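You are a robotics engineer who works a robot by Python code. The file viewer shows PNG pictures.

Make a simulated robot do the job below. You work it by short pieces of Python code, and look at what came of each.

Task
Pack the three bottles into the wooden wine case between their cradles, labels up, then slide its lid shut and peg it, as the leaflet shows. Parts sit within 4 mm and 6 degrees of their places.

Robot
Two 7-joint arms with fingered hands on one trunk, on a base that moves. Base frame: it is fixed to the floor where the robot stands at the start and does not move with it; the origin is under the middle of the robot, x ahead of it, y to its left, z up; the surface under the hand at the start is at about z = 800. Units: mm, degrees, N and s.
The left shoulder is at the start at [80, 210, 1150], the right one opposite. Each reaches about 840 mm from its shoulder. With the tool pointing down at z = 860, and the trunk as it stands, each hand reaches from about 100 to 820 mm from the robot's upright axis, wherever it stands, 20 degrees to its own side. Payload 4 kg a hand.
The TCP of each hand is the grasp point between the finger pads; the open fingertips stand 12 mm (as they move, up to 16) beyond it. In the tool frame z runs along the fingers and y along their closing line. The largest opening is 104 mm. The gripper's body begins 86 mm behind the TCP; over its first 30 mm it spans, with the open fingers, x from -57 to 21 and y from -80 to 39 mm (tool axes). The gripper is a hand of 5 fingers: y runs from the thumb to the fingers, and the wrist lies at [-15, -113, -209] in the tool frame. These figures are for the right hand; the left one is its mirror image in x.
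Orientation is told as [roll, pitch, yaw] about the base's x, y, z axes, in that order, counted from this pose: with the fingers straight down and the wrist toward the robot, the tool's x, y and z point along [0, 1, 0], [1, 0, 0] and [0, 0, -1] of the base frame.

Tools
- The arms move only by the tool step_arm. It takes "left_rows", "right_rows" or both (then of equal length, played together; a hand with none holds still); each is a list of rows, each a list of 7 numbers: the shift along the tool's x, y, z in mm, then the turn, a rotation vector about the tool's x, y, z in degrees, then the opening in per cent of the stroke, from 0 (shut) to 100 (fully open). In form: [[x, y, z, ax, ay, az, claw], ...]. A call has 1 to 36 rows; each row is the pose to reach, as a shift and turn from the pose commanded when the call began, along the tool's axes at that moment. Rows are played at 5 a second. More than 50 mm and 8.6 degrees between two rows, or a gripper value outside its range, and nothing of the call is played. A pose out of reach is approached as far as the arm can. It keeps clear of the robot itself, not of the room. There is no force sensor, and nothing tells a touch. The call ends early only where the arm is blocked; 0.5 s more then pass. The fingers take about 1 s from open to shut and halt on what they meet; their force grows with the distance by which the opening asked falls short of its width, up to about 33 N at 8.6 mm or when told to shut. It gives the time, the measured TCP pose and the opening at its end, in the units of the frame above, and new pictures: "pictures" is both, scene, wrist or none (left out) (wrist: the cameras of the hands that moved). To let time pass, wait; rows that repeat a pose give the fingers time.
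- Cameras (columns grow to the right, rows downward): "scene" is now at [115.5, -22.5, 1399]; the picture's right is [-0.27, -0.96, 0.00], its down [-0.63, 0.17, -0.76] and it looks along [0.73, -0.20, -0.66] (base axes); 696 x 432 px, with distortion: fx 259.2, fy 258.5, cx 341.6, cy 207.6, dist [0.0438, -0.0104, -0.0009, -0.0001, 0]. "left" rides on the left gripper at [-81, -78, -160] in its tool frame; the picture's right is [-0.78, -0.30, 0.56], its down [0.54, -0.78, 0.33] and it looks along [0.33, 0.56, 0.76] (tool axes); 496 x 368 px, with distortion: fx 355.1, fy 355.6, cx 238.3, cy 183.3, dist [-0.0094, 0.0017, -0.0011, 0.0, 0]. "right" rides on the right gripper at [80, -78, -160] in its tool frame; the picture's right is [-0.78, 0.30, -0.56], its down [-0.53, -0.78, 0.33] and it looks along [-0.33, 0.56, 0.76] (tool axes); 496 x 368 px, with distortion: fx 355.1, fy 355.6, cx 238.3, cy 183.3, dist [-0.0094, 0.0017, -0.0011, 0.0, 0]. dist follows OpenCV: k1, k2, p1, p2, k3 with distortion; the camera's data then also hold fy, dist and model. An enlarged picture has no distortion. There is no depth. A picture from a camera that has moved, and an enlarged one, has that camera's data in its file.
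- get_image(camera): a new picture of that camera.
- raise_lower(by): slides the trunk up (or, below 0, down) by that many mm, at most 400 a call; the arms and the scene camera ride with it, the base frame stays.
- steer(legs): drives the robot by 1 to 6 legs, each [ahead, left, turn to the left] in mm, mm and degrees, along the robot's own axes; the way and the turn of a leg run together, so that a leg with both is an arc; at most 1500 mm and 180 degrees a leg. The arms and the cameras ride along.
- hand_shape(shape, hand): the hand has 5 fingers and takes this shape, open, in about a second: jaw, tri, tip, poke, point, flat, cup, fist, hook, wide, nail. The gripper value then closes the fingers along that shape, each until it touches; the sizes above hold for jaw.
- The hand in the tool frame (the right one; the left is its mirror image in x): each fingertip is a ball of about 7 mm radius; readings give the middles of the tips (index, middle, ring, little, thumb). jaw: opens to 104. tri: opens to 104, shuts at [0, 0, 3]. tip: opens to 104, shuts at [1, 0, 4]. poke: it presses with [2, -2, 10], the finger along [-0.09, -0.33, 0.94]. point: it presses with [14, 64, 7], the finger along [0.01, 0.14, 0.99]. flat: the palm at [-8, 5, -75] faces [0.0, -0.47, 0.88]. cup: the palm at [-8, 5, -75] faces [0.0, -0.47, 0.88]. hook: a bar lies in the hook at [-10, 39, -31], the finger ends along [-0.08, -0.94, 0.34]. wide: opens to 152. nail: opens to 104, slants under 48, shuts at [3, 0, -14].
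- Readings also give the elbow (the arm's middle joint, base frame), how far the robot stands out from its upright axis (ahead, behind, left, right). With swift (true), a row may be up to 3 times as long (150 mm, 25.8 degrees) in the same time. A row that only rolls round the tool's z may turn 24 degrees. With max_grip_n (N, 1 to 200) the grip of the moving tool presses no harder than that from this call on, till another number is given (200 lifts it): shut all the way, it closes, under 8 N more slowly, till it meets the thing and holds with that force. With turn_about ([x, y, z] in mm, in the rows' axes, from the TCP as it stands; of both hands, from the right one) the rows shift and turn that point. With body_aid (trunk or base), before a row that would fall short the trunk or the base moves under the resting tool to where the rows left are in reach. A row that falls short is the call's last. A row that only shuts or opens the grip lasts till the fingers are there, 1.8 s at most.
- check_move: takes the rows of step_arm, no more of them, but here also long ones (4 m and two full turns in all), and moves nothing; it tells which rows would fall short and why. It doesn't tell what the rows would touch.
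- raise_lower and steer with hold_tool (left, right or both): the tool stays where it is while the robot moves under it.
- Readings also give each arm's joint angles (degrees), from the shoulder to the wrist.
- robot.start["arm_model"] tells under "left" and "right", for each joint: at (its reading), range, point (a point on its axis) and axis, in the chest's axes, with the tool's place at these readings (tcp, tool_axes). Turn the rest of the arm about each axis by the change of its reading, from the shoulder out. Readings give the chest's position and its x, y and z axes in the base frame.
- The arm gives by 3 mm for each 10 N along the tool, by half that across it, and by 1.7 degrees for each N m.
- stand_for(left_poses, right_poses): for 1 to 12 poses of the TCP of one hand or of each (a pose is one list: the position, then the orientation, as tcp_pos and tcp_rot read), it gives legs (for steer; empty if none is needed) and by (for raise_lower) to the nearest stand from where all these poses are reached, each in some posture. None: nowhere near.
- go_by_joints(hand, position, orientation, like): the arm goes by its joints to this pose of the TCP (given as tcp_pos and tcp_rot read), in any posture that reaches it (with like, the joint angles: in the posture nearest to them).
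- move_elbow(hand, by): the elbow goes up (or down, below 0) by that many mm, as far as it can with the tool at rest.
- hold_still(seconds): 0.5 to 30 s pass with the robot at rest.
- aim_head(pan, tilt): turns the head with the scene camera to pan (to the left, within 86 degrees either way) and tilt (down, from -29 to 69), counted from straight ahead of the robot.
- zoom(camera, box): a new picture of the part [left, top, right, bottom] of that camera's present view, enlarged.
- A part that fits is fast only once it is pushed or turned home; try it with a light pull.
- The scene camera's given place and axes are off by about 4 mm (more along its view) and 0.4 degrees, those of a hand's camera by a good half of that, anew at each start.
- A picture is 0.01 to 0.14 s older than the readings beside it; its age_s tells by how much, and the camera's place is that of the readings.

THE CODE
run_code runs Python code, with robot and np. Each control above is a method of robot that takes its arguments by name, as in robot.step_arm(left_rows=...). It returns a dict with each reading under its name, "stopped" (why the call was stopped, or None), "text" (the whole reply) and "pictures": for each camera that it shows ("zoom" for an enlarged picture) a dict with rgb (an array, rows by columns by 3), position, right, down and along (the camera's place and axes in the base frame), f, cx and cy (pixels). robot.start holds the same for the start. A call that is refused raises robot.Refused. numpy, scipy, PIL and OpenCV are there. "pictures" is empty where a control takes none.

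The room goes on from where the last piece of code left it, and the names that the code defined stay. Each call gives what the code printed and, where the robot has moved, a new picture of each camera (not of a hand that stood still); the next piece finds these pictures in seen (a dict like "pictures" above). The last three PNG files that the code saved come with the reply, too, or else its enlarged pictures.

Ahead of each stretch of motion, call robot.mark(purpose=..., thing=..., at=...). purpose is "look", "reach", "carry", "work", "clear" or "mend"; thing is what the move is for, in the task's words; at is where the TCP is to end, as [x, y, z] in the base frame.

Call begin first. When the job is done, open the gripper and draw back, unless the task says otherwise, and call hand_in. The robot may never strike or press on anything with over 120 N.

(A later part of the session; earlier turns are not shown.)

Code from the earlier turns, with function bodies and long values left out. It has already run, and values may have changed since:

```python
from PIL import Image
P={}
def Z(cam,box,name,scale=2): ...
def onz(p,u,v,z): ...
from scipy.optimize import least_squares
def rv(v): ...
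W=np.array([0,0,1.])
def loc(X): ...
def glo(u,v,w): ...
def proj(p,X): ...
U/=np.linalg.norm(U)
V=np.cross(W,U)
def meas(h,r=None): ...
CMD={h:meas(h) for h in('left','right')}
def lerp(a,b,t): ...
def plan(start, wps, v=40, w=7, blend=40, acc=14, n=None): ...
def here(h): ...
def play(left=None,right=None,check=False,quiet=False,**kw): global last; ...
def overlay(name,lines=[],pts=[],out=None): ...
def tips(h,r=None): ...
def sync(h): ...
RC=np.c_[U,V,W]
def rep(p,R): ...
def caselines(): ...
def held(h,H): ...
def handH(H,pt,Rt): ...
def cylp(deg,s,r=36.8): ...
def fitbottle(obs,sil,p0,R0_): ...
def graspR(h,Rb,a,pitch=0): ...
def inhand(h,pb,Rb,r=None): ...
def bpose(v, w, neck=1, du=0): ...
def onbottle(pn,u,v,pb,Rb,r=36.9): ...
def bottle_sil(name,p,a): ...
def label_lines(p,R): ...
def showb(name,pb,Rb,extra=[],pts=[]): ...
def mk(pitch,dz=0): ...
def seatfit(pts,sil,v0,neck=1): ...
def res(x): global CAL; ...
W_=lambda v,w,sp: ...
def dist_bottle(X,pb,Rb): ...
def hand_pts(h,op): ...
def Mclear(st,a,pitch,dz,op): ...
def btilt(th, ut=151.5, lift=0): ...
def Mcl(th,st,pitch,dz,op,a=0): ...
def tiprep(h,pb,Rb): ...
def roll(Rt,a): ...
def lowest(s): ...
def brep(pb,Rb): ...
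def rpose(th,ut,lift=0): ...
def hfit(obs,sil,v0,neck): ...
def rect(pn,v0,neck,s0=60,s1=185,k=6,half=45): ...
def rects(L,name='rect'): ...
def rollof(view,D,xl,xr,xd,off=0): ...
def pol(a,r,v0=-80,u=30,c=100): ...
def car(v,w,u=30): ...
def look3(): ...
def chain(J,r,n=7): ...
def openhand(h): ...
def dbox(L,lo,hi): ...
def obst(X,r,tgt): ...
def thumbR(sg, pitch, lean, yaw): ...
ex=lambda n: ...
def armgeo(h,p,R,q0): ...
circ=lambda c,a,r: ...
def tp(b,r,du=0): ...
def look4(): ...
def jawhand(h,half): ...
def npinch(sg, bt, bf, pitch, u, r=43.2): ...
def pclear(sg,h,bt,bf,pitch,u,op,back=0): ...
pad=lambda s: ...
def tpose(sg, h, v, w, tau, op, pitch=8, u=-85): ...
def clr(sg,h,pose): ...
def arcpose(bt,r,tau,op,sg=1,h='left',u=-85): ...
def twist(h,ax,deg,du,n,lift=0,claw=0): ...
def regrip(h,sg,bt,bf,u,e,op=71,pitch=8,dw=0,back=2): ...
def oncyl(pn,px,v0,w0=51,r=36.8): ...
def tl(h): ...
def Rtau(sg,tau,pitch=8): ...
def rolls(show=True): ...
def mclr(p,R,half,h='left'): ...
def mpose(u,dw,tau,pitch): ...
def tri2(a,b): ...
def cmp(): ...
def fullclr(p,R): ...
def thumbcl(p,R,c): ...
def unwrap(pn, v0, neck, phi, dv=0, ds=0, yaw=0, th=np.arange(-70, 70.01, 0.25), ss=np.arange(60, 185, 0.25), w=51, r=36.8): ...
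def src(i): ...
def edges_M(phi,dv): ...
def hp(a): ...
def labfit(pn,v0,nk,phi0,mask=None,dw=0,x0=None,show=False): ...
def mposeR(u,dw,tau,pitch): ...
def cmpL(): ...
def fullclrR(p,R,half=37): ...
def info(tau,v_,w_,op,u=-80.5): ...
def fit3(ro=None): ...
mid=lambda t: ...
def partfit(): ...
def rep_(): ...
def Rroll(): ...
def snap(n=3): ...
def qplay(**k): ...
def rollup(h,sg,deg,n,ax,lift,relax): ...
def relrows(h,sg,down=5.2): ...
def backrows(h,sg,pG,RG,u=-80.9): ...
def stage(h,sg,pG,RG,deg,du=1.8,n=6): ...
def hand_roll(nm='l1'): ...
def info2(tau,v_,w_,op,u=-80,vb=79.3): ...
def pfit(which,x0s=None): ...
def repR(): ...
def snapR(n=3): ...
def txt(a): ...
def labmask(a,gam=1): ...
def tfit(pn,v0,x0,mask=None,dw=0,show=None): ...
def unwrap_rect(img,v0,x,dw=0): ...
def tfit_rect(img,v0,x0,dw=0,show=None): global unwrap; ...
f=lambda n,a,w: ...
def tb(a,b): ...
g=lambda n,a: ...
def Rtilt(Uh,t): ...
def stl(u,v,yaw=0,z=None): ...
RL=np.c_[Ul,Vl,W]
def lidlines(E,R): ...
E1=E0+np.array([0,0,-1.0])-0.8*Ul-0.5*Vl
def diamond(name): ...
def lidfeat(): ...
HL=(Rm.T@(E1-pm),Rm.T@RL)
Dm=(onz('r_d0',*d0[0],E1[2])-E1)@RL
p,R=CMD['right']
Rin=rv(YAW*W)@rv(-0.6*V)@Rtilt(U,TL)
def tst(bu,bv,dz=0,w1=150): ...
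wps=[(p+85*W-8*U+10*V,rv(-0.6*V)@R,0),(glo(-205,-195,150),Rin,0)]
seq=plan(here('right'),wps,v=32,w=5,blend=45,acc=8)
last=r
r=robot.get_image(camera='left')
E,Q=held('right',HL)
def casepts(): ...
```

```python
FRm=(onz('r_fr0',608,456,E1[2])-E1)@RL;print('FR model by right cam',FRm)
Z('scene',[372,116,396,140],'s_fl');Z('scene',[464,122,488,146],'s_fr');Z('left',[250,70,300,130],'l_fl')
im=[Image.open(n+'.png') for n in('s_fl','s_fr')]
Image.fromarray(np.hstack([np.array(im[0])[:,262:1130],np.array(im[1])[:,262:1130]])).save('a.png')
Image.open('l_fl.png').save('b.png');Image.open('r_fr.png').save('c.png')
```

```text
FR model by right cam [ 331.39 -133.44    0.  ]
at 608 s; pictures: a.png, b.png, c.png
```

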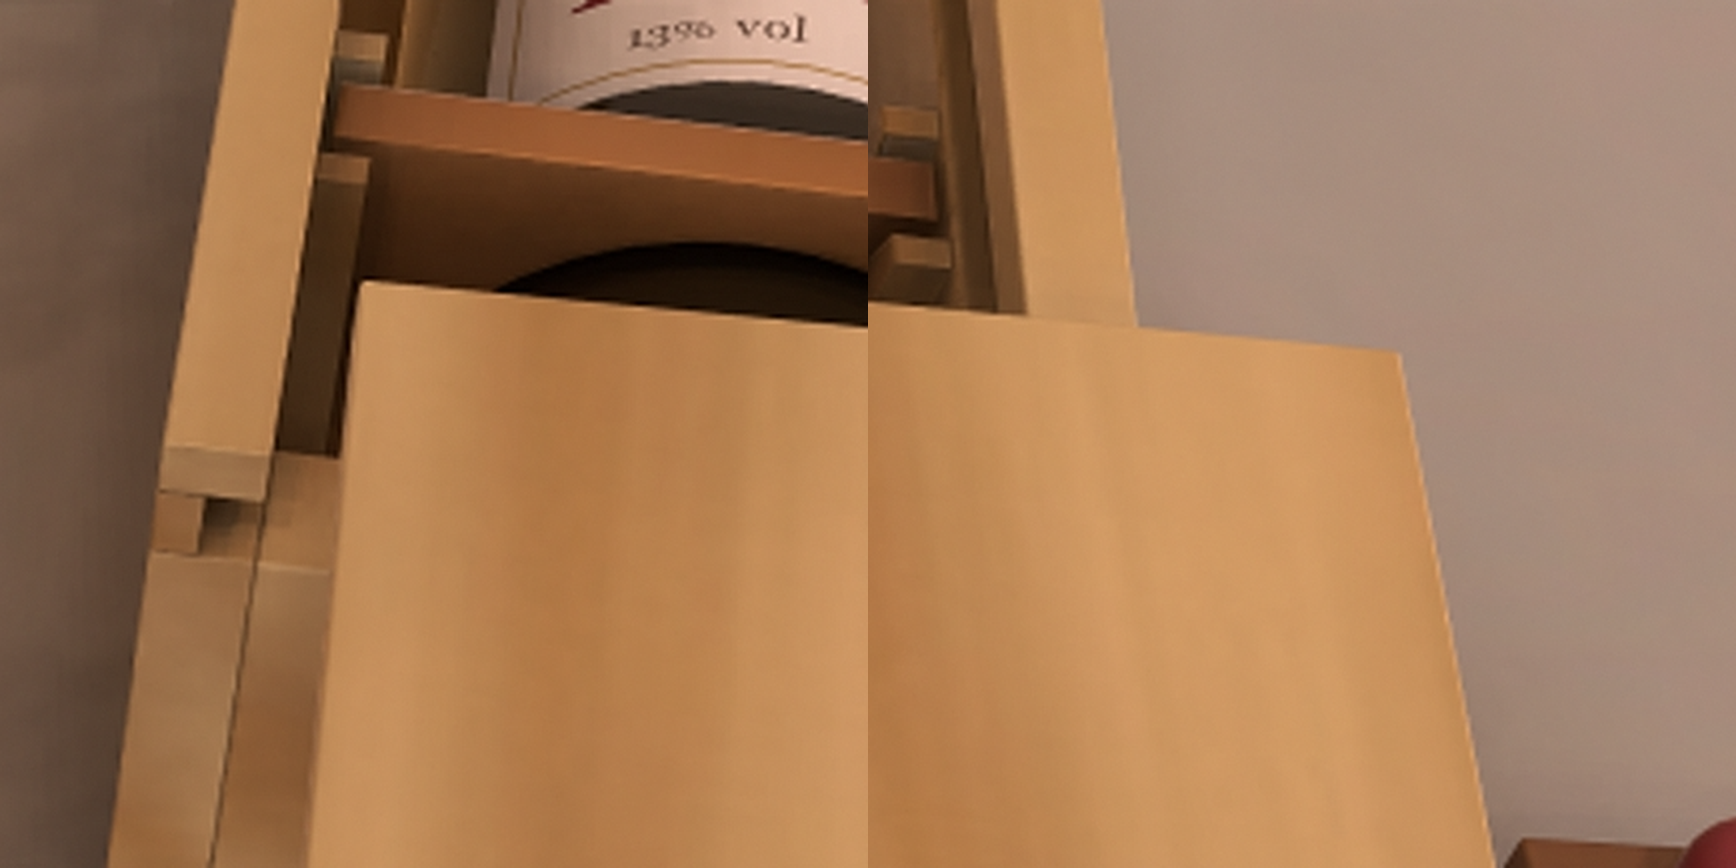

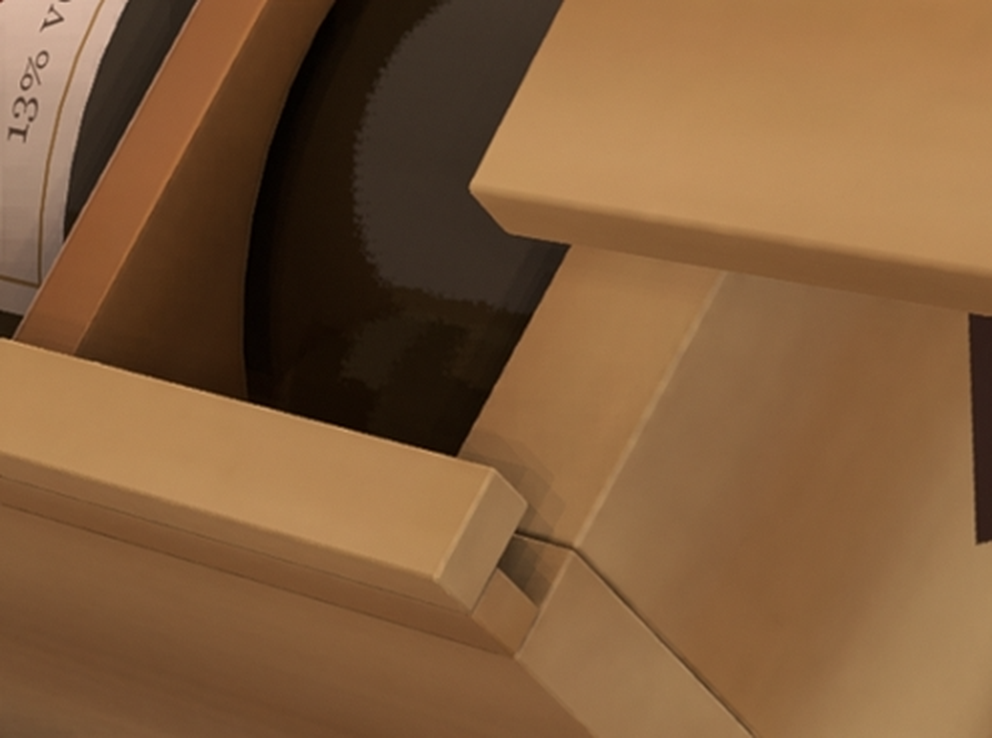

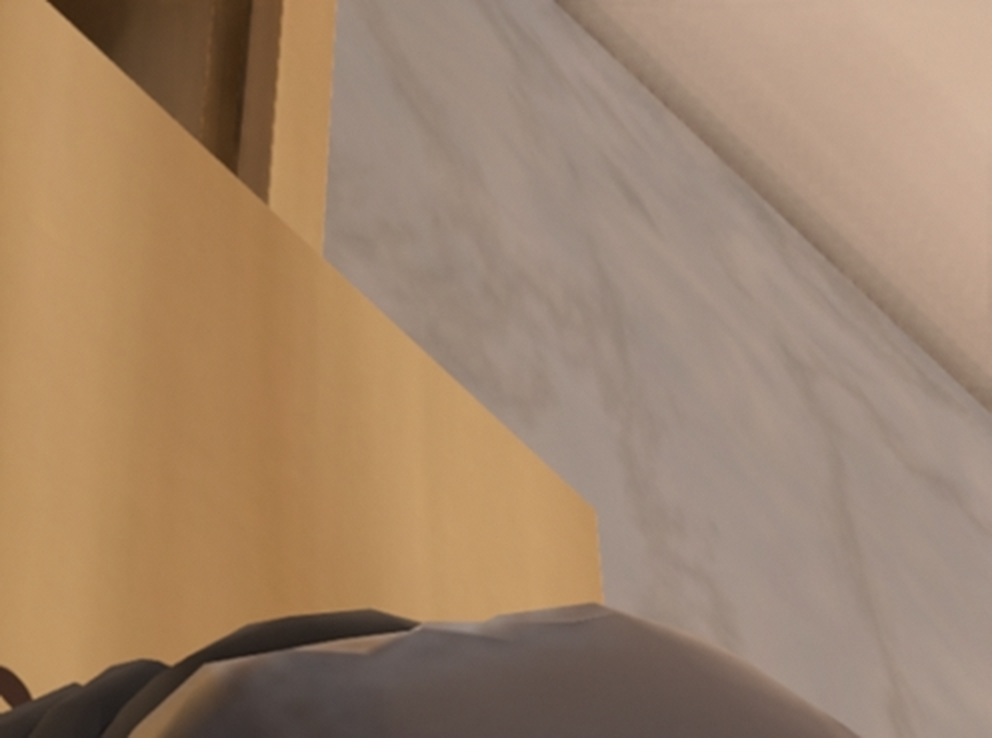

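```python
def bias(n,anc): 
    d=np.array([np.array(px,float)-proj(n,glo(*X)) for X,px in anc]);print(n,'bias',d.round(1).tolist());return d.mean(0)
bs=bias('s_fl',[((-170.4,133,110.2),(262+165,444)),((-170.4,122.8,110.2),(262+274,451)),((-170.4,128.7,97.4),(262+198,553)),((-170.4,122.8,97.4),(262+257,561))])
bl=bias('l_fl',[((-170.4,133,110.2),(437,581)),((-170.4,122.8,110.2),(492,467)),((-170.4,128.7,97.4),(539,612)),((-170.4,122.8,97.4),(571,548))])
br=bias('s_fr',[((-110.9,-122.8,97.4),(262+945-868,241)),((-96.5,-122.8,97.4),(262+938-868,137))])
dd=diamond('r_d')[0]
obs=[((324.6,127.8,0),'s_fl',*(np.array([262+361,281])-bs)),((324.6,-127.8,0),'s_fr',*(np.array([262+1400-868,353])-bs)),
((324.6,127.8,0),'l_fl',*(np.array([468,186])-bl)),((324.6,127.8,-6),'l_fl',*(np.array([505,232])-bl)),
(tuple(FRm),'r_fr',597,511),(tuple(Dm),'r_d',*dd)]
def fitlid(obs,wt=3):
    E,Q=held('right',HL);c=E+Q@[26,0,2]
    def pose(x): dR=rv(x[3:6]);return c+x[:3]+dR@(E-c),dR@Q
    def res(x):
        e,q=pose(x);o=[]
        for m,pn,u,v in obs:
            X=e+q@np.array(m,float);sc=np.linalg.norm(X-P[pn]['position'])/(P[pn]['f']*P[pn]['s'])
            o.append((proj(pn,X)-[u,v])*sc)
        return np.r_[np.concatenate(o),x[:3]*.5,x[3:]*.02]
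    s=least_squares(res,np.zeros(6));print('res mm',s.fun[:-6].round(1),'x',s.x[:3]@RC,s.x[3:]@RC)
    e,q=pose(s.x);rep(e,q);lidrep(e,q);return e,q
def lidrep(e,q): print('  bottom corners FL',loc(e+q@[324.6,127.8,-6]).round(1),'FR',loc(e+q@[324.6,-127.8,-6]).round(1),'near',loc(e+q@[0,0,-6]).round(1))
e_,q_=fitlid(obs);lidrep(*held('right',HL))
print(tri2(('s_fl',np.array([262+361,281])-bs),('l_fl',np.array([468,186])-bl)))
```

```text
s_fl bias [[5.1, 1.2], [4.4, -4.9], [6.6, -1.9], [3.1, -1.5]]
l_fl bias [[10.1, 3.4], [2.5, 4.7], [7.0, 3.9], [3.8, 4.8]]
s_fr bias [[0.6, 8.2], [2.9, 6.5]]
res mm [-0.4 -0.4 -1.3 -0.6 -0.5  0.7 -0.1  0.9  1.5  1.8  1.4  0.5] x [-1.35  0.45 -0.72] [ 0.09  0.76 -0.86]
loc [-505.8   -22.47  145.8 ] rot(u,v,w) [0.22, 0.26, 2.22]
  bottom corners FL [-186.4  117.8  138.9] FR [-176.5 -137.6  137.8] near [-505.8  -22.4  139.8]
  bottom corners FL [-187.1  121.7  143.2] FR [-173.4 -133.5  142.8] near [-504.3  -23.3  140.2]
(array([-187.3,  117.3,  145.4]), array([ 0.3, -0.1,  0.3]))
at 608 s; pictures: none, as the robot has not moved
```

```python
pm,Rm=meas('right');HL1=(Rm.T@(e_-pm),Rm.T@q_);HL0=HL;HL=HL1
def lidpose(fr,yaw,pitch=0.5,roll=0):
    Q=rv(yaw*W)@rv(pitch*V)@rv(roll*U)@RC;return glo(*fr)-Q@[324.6,-127.8,-6],Q
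e,q=lidpose((-158,-117.5,115),4.0,0.5,0.2);lidrep(e,q)
sync('right');p,R=handH(HL,e,q);print(loc(p))
seq=plan(here('right'),[(p,R,0)],v=12,w=2,acc=4);print(len(seq))
r=play(right=seq,check=True)
if 'every row' in r['text']:
    qplay(right=seq)
def lidpics():
    Z('scene',[372,120,396,144],'s_fl');Z('scene',[456,127,480,151],'s_fr');Z('left',[250,85,300,145],'l_fl');Z('right',[150,0,250,75],'r_d');Z('right',[310,70,390,130],'r_fr')
    im=[Image.open(n+'.png') for n in('s_fl','s_fr')]
    Image.fromarray(np.hstack([np.array(im[0])[:,262:1130],np.array(im[1])[:,262:1130]])).save('a.png')
    Image.open('l_fl.png').save('b.png');Image.open('r_fr.png').save('c.png')
    print(last['time'],np.array(last['right_fingertips'])[[0,1,2,4]].tolist(),diamond('r_d')[0]);lidrep(*held('right',HL));rep(*held('right',HL))
lidpics()
```

```text
bottom corners FL [-175.8  137.5  115.9] FR [-158.  -117.5  115. ] near [-490.7  -12.7  118.3]
[-464.23   -7.35  131.07]
5
5 rows; every row is in reach
right fingertips at the last pose, as now bent (base frame): [[282.0, -82.0, 932.0], [280.0, -99.0, 932.0], [278.0, -115.0, 935.0], [269.0, -130.0, 947.0], [221.0, -79.0, 921.0]]
609.0 [[6.1, 30.1, 4.0], [-10.7, 30.0, 3.2], [-28.0, 29.9, 0.2], [0.6, -31.5, 3.0]] [451.14 440.41]
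  bottom corners FL [-177.4  137.4  114.9] FR [-159.8 -117.6  115.2] near [-492.4  -12.5  118.2]
loc [-492.37  -12.46  124.15] rot(u,v,w) [-0.09, 0.55, 3.96]
at 609 s; pictures: scene, right, a.png, b.png, c.png
```

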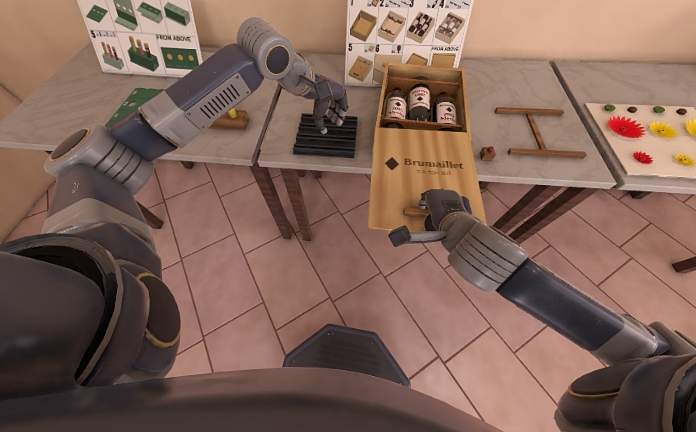

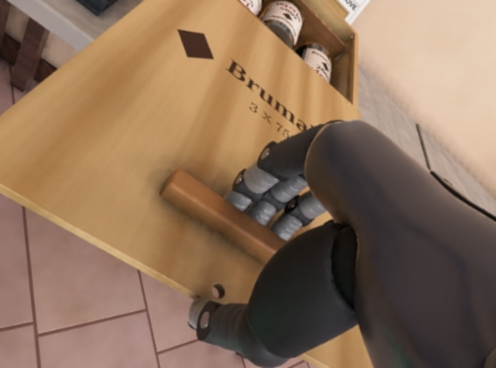

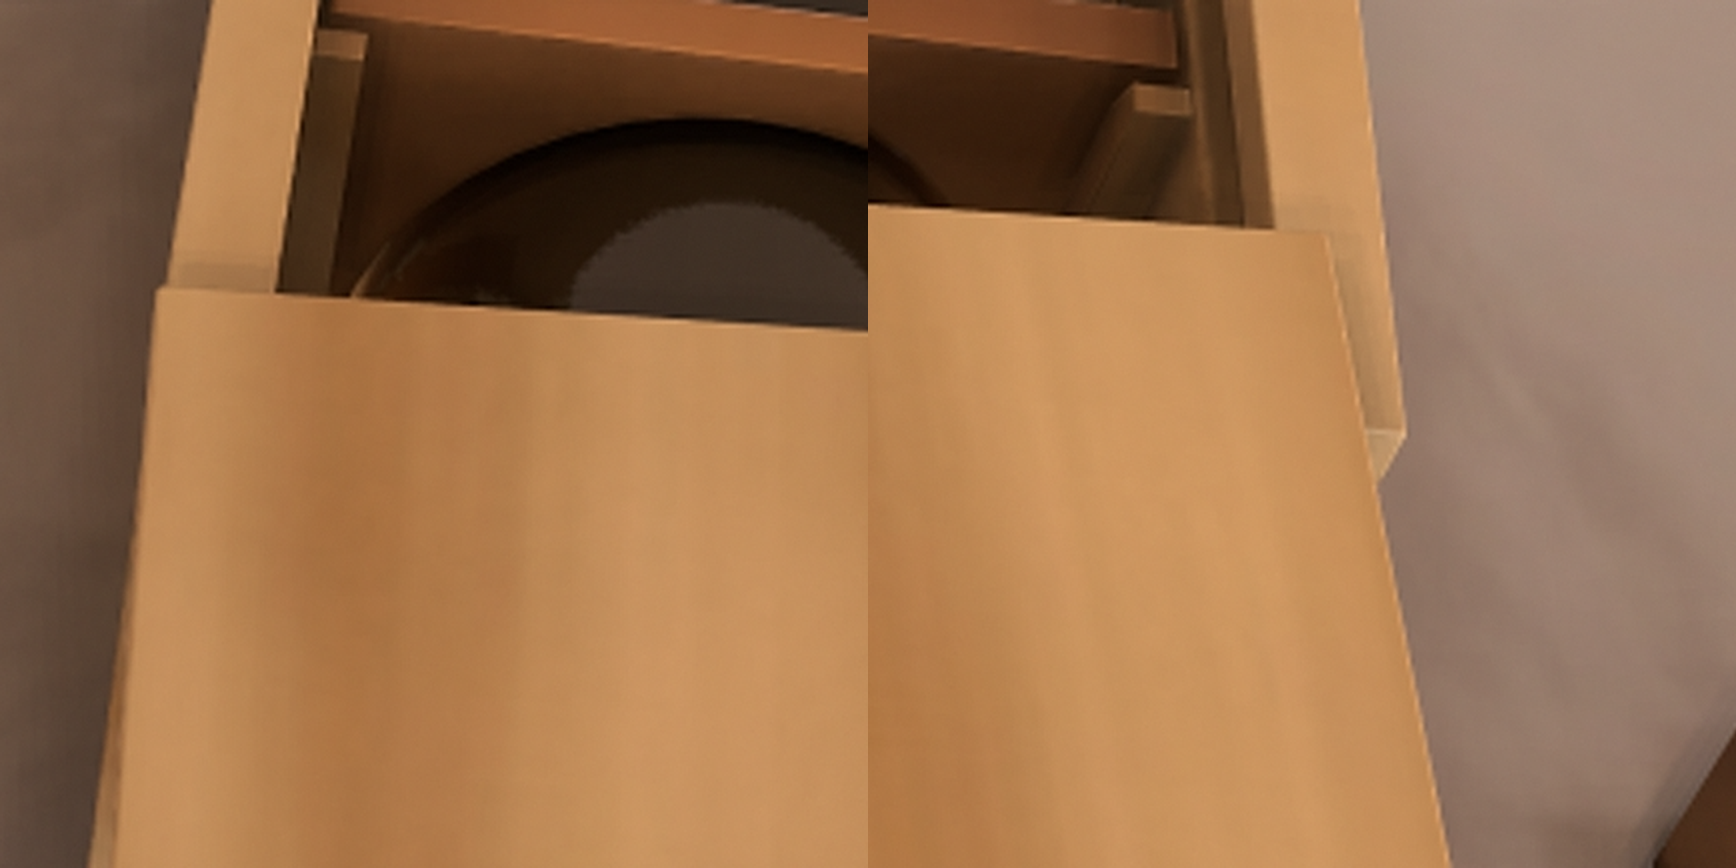

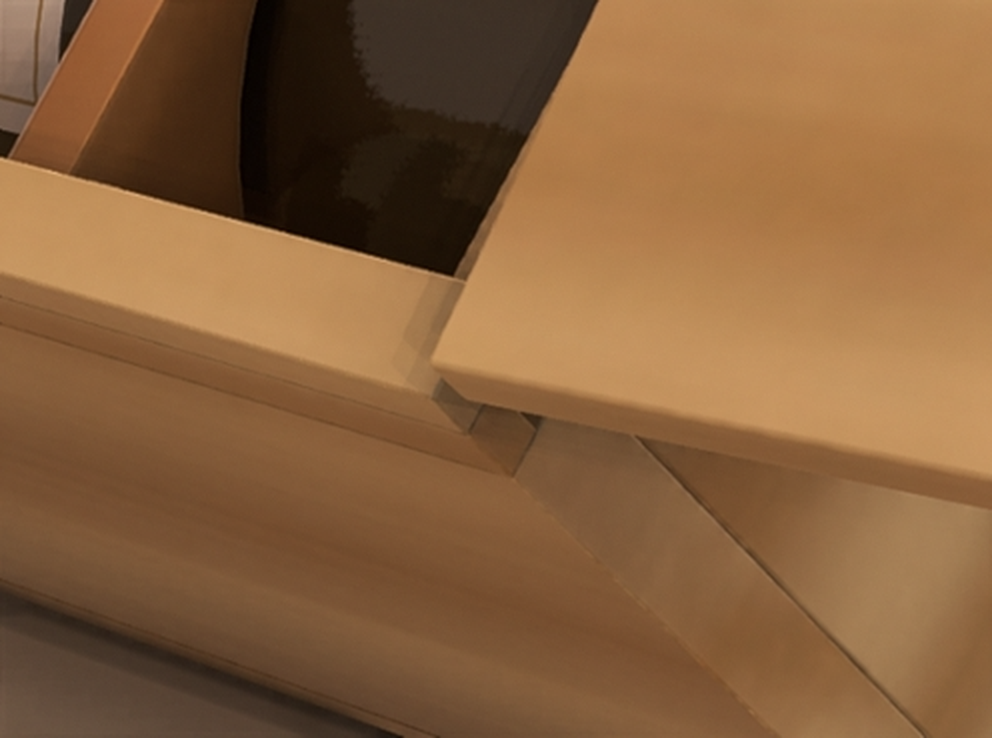

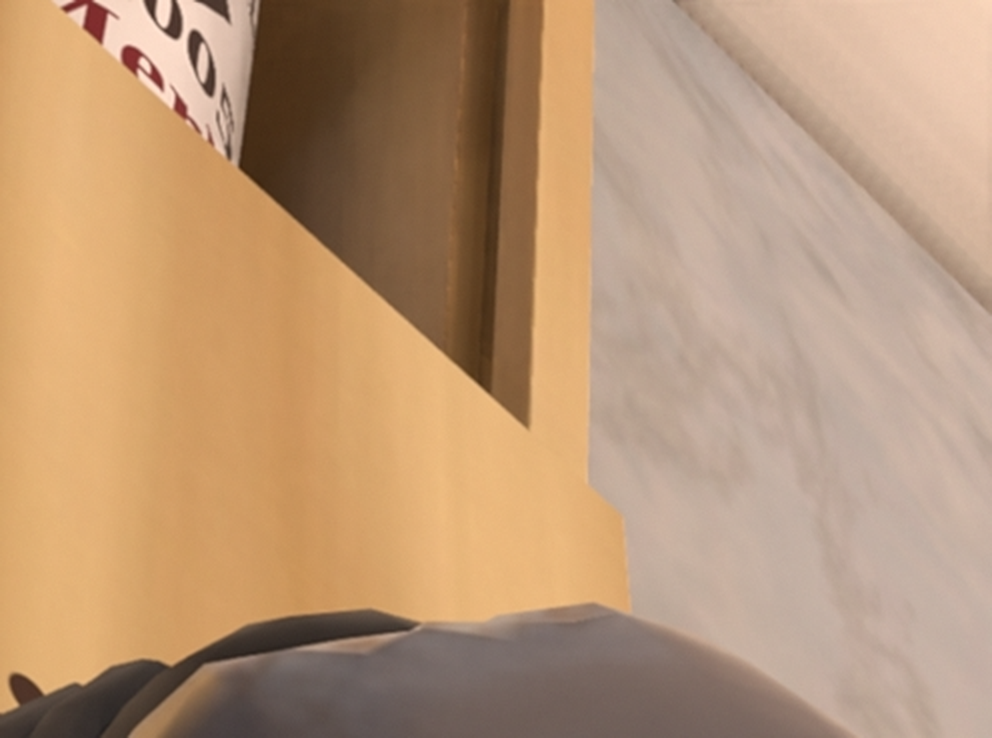

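```python
br=bias('s_fr',[((-110.9,-122.8,97.4),(262+1188-868,89)),((-170.4,-133,110.2),(262+1406-868,432))])
bs=bias('s_fl',[((-110.9,117.8,97.4),(262+366,33))])
bl=bias('l_fl',[((-170.4,133,110.2),(434,398)),((-170.4,133,97.4),(513,474))])
def lidobs(fl_s,fr_s,fl_l,fl_lb,fr_r):
    dd=diamond('r_d')[0];o=[(tuple(Dm),'r_d',*dd)]
    if fl_s: o.append(((324.6,127.8,0),'s_fl',*(np.array(fl_s)+[262,0]-bs)))
    if fr_s: o.append(((324.6,-127.8,0),'s_fr',*(np.array(fr_s)+[262-868,0]-br)))
    if fl_l: o.append(((324.6,127.8,0),'l_fl',*(np.array(fl_l)-bl)))
    if fl_lb: o.append(((324.6,127.8,-6),'l_fl',*(np.array(fl_lb)-bl)))
    if fr_r: o.append((tuple(FRm),'r_fr',*fr_r))
    return o
e_,q_=fitlid(lidobs((157,288),(1327,234),(432,362),(470,400),(624,513)))
print(tri2(('s_fl',np.array([262+157,288])-bs),('l_fl',np.array([432,362])-bl)))
for w in (117,119,121): print(w,loc(onz('s_fr',*(np.array([1327+262-868,234])-br),800.5+w)))
```

```text
s_fr bias [[1.4, 6.6], [5.0, -4.0]]
s_fl bias [[-4.1, 7.1]]
l_fl bias [[9.8, 4.0], [9.3, 2.2]]
res mm [-0.1  0.  -0.6  0.2 -0.  -0.6 -0.4  0.1 -0.2  0.1  0.3  1.1] x [-0.35 -0.94  0.12] [-1.01 -0.21 -0.52]
loc [-492.72  -13.2   124.2 ] rot(u,v,w) [-1.1, 0.37, 3.43]
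  bottom corners FL [-176.4  133.6  113.5] FR [-161.1 -121.5  118.4] near [-492.8  -13.3  118.2]
(array([-176.5,  133.4,  119.6]), array([-0.3,  0.3, -0.4]))
117 [-153.02 -124.82  117.  ]
119 [-155.41 -123.87  119.  ]
121 [-157.81 -122.92  121.  ]
at 609 s; pictures: none, as the robot has not moved
```

```python
def lidgo(HLx,targets,rows):
    # targets: list of (fr,yaw,pitch,roll); relative to the measured pose
    pm,Rm=meas('right');pc_,Rc=CMD['right'];out=[];prev=(pc_,Rc,0)
    for tg,n in zip(targets,rows):
        p,R=handH(HLx,*lidpose(*tg));nxt=(pc_+(p-pm),R@Rm.T@Rc,0)
        out+=[lerp(prev,nxt,(i+1)/n) for i in range(n)];prev=nxt
    return out
pm,Rm=meas('right');HL=(Rm.T@(e_-pm),Rm.T@q_)
seq=lidgo(HL,[((-159,-117.8,113.5),4.0,0.5,0.3),((-159,-117.5,100),4.0,0.6,0.5),((-159,-117.5,96.5),4.0,0.6,0.5)],[2,2,1])
qplay(right=seq);lidpics()
```

```text
610.4 [[6.1, 30.1, 4.0], [-10.7, 30.0, 3.2], [-28.5, 30.0, -0.1], [0.6, -31.5, 3.0]] [430.03 431.38]
  bottom corners FL [-176.3  137.9   99. ] FR [-157.5 -117.    95.5] near [-490.6  -13.4   99.8]
loc [-490.58  -13.48  105.78] rot(u,v,w) [0.75, 0.48, 4.21]
at 611 s; pictures: scene, right, a.png, b.png, c.png
```

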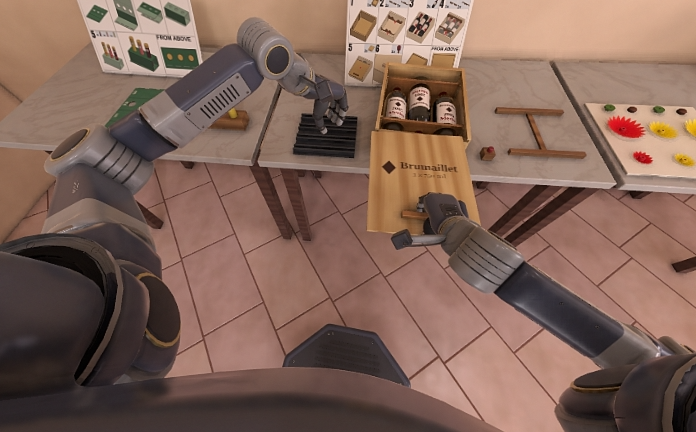

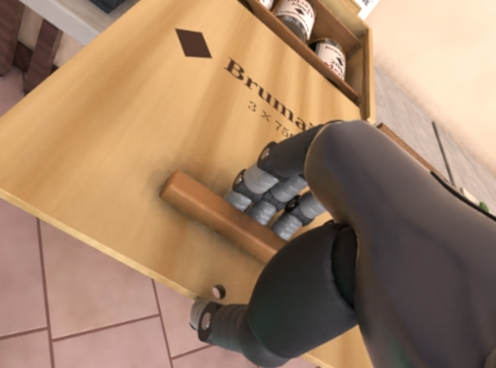

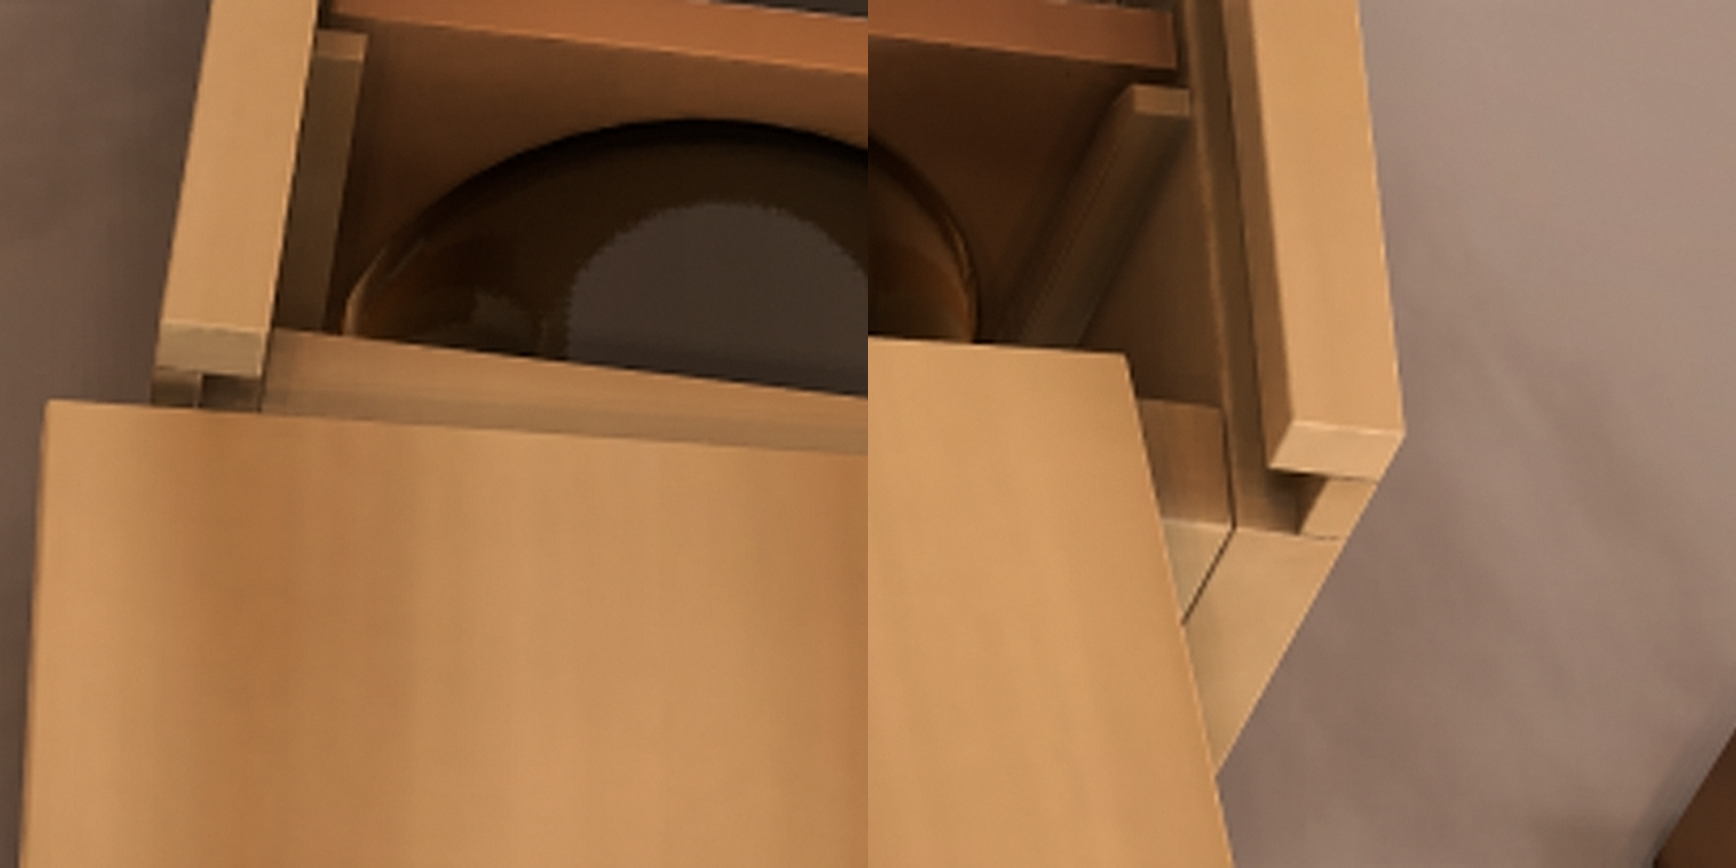

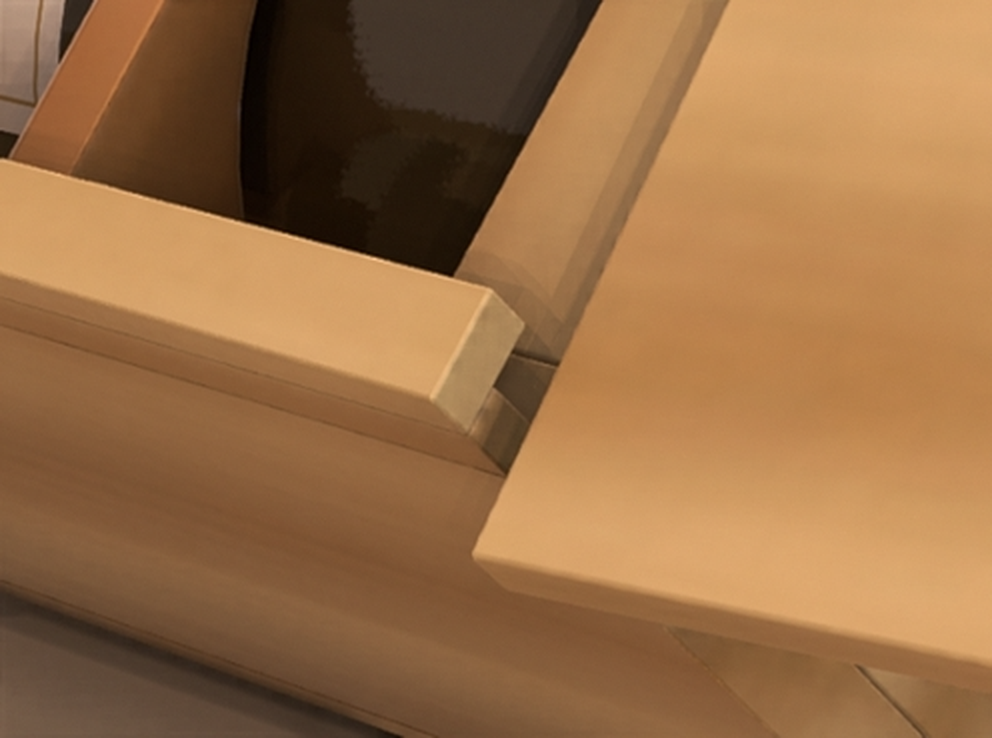

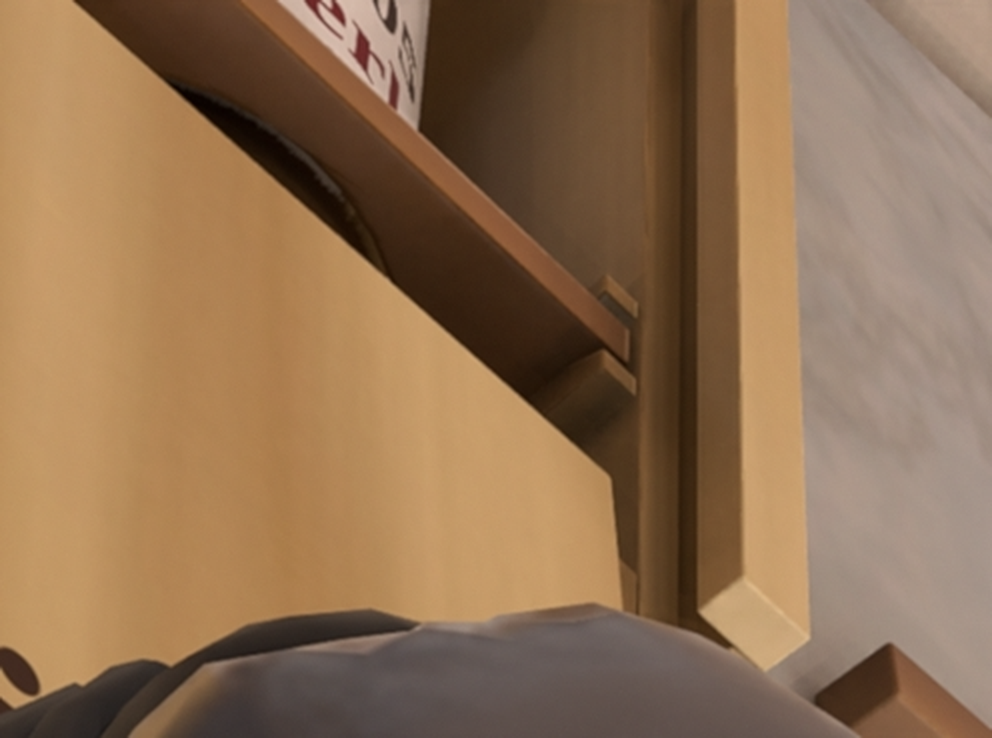

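```python
bs=bias('s_fl',[((-170.4,133,110.2),(262+162,319)),((-170.4,122.8,110.2),(262+270,327))])
br=bias('s_fr',[((-170.4,-122.8,110.2),(262+1294-868,421)),((-170.4,-133,110.2),(262+1405-868,432)),((-170.4,-122.8,97.4),(262+1233-868,526))])
bl=bias('l_fl',[((-170.4,133,110.2),(432,398)),((-170.4,122.8,110.2),(488,287))])
brr=bias('r_fr',[((-170.4,-122.8,110.2),(744,575)),((-170.4,-133,110.2),(809,637)),((-170.4,-122.8,104.4),(698,613)),((-110.9,-122.8,97.4),(635,378))])
def corners(fl_s,fr_s,fl_l,fr_r):
    if fl_s and fl_l: print('FL top',tri2(('s_fl',np.array(fl_s)+[262,0]-bs),('l_fl',np.array(fl_l)-bl)))
    if fr_s and fr_r: print('FR top',tri2(('s_fr',np.array(fr_s)+[262-868,0]-br),('r_fr',np.array(fr_r)-brr)))
    if fl_s: print('FL at 103.4',loc(onz('s_fl',*(np.array(fl_s)+[262,0]-bs),903.9)).round(1))
    if fr_s: print('FR at 103.4',loc(onz('s_fr',*(np.array(fr_s)+[262-868,0]-br),903.9)).round(1))
corners((47,401),(1126,354),(473,554),(611,477))
e_,q_=fitlid(lidobs((47,401),(1126,354),(473,554),(509,590),(611,477)))
```

```text
s_fl bias [[2.1, 1.1], [0.5, -3.9]]
s_fr bias [[11.9, 0.6], [5.5, -2.4], [7.2, 0.3]]
l_fl bias [[8.9, 3.3], [2.3, 7.5]]
r_fr bias [[35.1, -29.1], [30.4, -31.8], [36.5, -26.5], [21.9, -23.8]]
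FL top (array([-177.8,  142.2,  105.4]), array([ 0.2, -0.2,  0.2]))
FR top (array([-156.6, -111.6,  103.6]), array([0.1, 0.2, 0. ]))
FL at 103.4 [-175.8  142.4  103.4]
FR at 103.4 [-156.5 -111.8  103.4]
res mm [ 0.2  1.4 -1.1 -1.  -0.4 -1.  -0.3  0.4 -0.2  0.4  0.6  1.8] x [-0.77  0.23  1.67] [ 0.1  -0.24  1.07]
loc [-491.29  -13.72  107.34] rot(u,v,w) [0.84, 0.24, 5.28]
  bottom corners FL [-179.9  143.5  102.1] FR [-156.4 -111.    98.3] near [-491.3  -13.6  101.3]
at 611 s; pictures: none, as the robot has not moved
```

```python
e_,q_=lidpose((-156.6,-111.6,97.5),4.8,0.4,0.4);lidrep(e_,q_)
pm,Rm=meas('right');HL=(Rm.T@(e_-pm),Rm.T@q_)
seq=lidgo(HL,[((-157.5,-119,96.8),4.3,0.6,0.4),((-158,-127,96.6),3.8,0.6,0.3),((-158,-131,96.6),3.5,0.6,0.2)],[2,2,1])
qplay(right=seq);lidpics()
```

```text
bottom corners FL [-178.   143.1   99.3] FR [-156.6 -111.6   97.5] near [-490.7  -11.4  100.7]
612.3 [[6.0, 28.8, 4.1], [-10.7, 30.0, 3.2], [-26.4, 31.0, 0.5], [-1.3, -31.3, 2.5]] [413.95 410.09]
  bottom corners FL [-172.   124.1   95.5] FR [-157.2 -131.1   95.4] near [-488.6  -22.3  100. ]
loc [-488.51  -22.27  105.96] rot(u,v,w) [-0.02, 0.8, 3.32]
at 612 s; pictures: scene, right, a.png, b.png, c.png
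```

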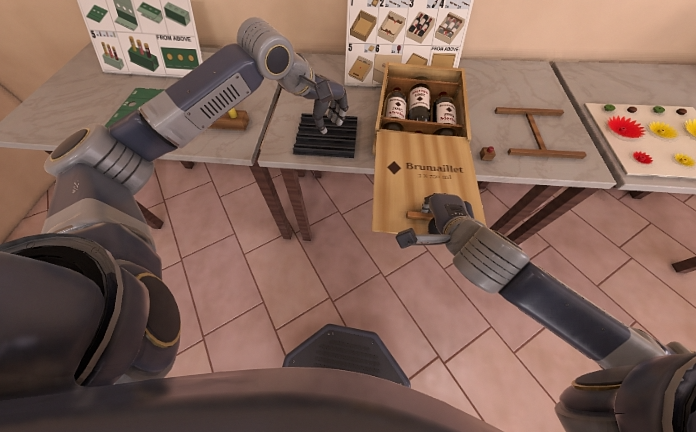

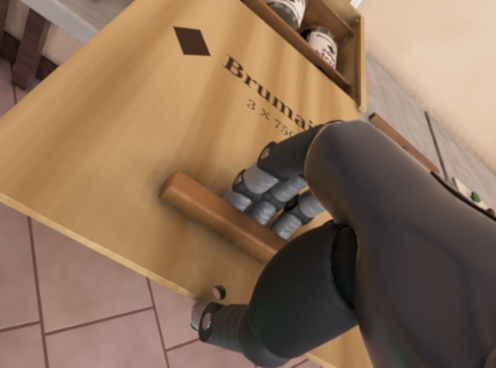

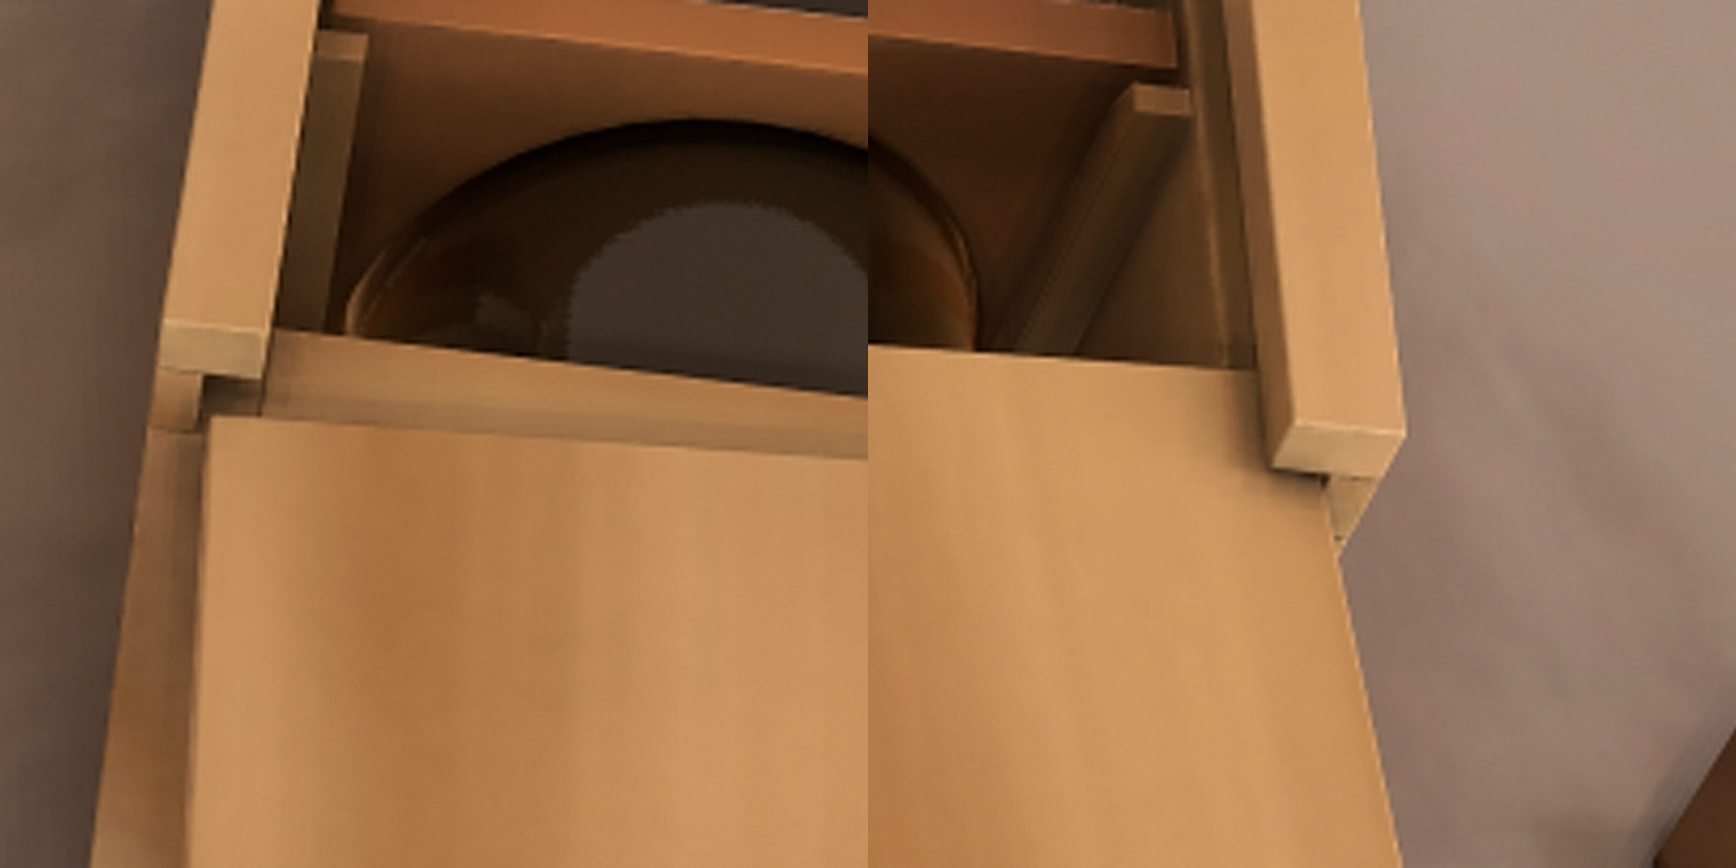

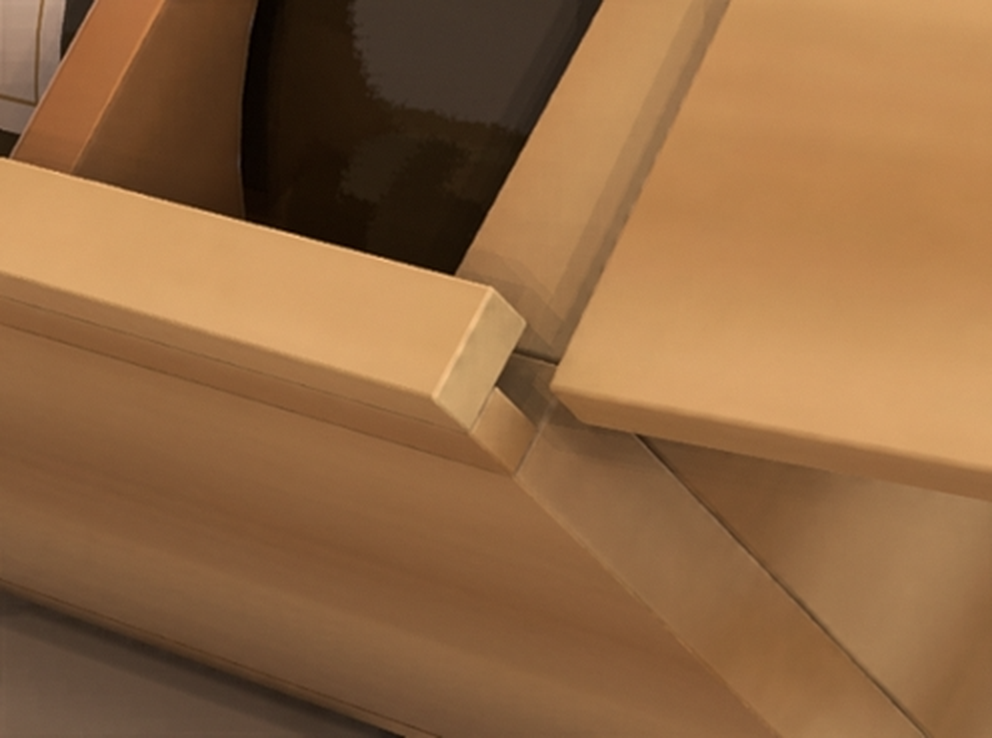

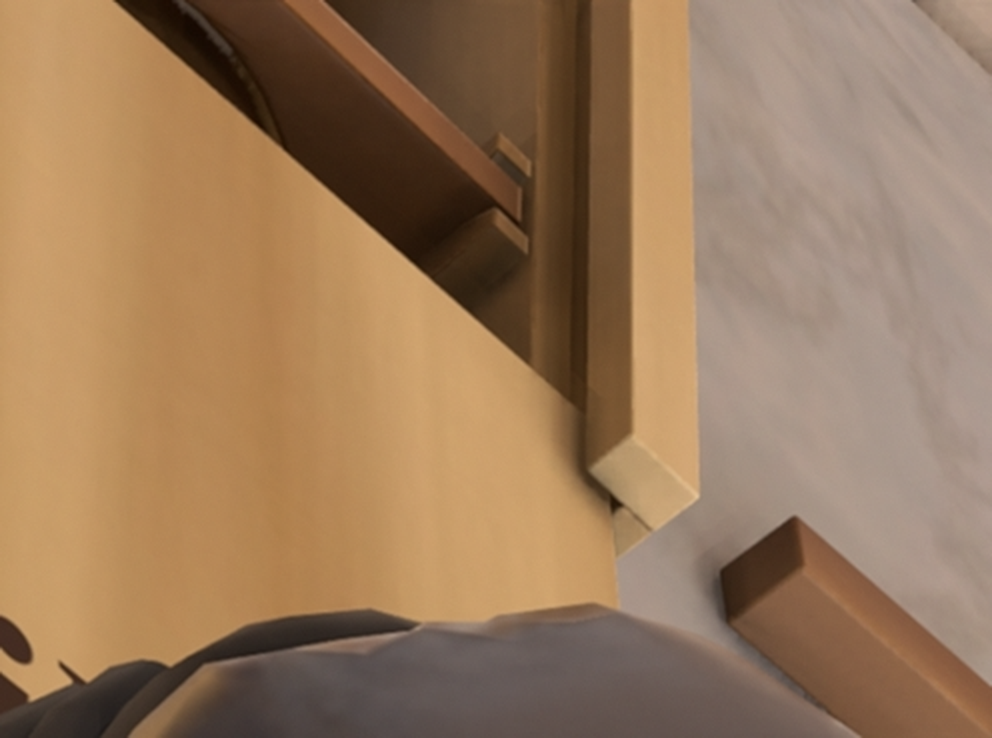

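```python
corners((210,416),None,(551,387),None)
x=tri2(('s_fl',np.array([262+210,416])-bs),('l_fl',np.array([551,387])-bl))[0]
print(loc(onz('s_fr',*(np.array([1253+262-868,371])-br),903.9)).round(1),loc(onz('s_fr',*(np.array([1322+262-868,484])-br),903.9)).round(1))
```

```text
FL top (array([-175.2,  127. ,  103.7]), array([ 0.1, -0.1,  0.2]))
FL at 103.4 [-175.1  127.1  103.4]
[-156.6 -123.2  103.4] [-170.3 -128.3  103.4]
at 612 s; pictures: none, as the robot has not moved
```

```python
robot.mark(purpose='work',thing='lid: slide it shut',at=list(map(float,glo(-144,4,108))))
e_,q_=lidpose((-156.3,-127.3,97.5),4.25,0.45,0.05);lidrep(e_,q_)
pm,Rm=meas('right');HL=(Rm.T@(e_-pm),Rm.T@q_)
seq=lidgo(HL,[((-154.5,-127.5,97.5),3.0,0.45,0),((-150,-127.6,97.5),1.6,0.45,-.05),((-143,-127.2,97.5),0.4,0.4,-.05)],[2,2,2])
qplay(right=seq);lidpics()
```

```text
bottom corners FL [-175.2  127.6   97.7] FR [-156.3 -127.3   97.5] near [-489.5  -23.9  100.2]
613.8 [[6.0, 28.8, 4.1], [-10.7, 30.0, 3.2], [-26.4, 31.0, 0.5], [-1.3, -31.3, 2.5]] [416.61 417.9 ]
  bottom corners FL [-146.3  128.5   99.3] FR [-143.7 -127.1   98.2] near [-469.6   -2.7  101.2]
loc [-469.52   -2.7   107.25] rot(u,v,w) [0.24, 0.45, 0.59]
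at 614 s; pictures: scene, right, a.png, b.png, c.png
```

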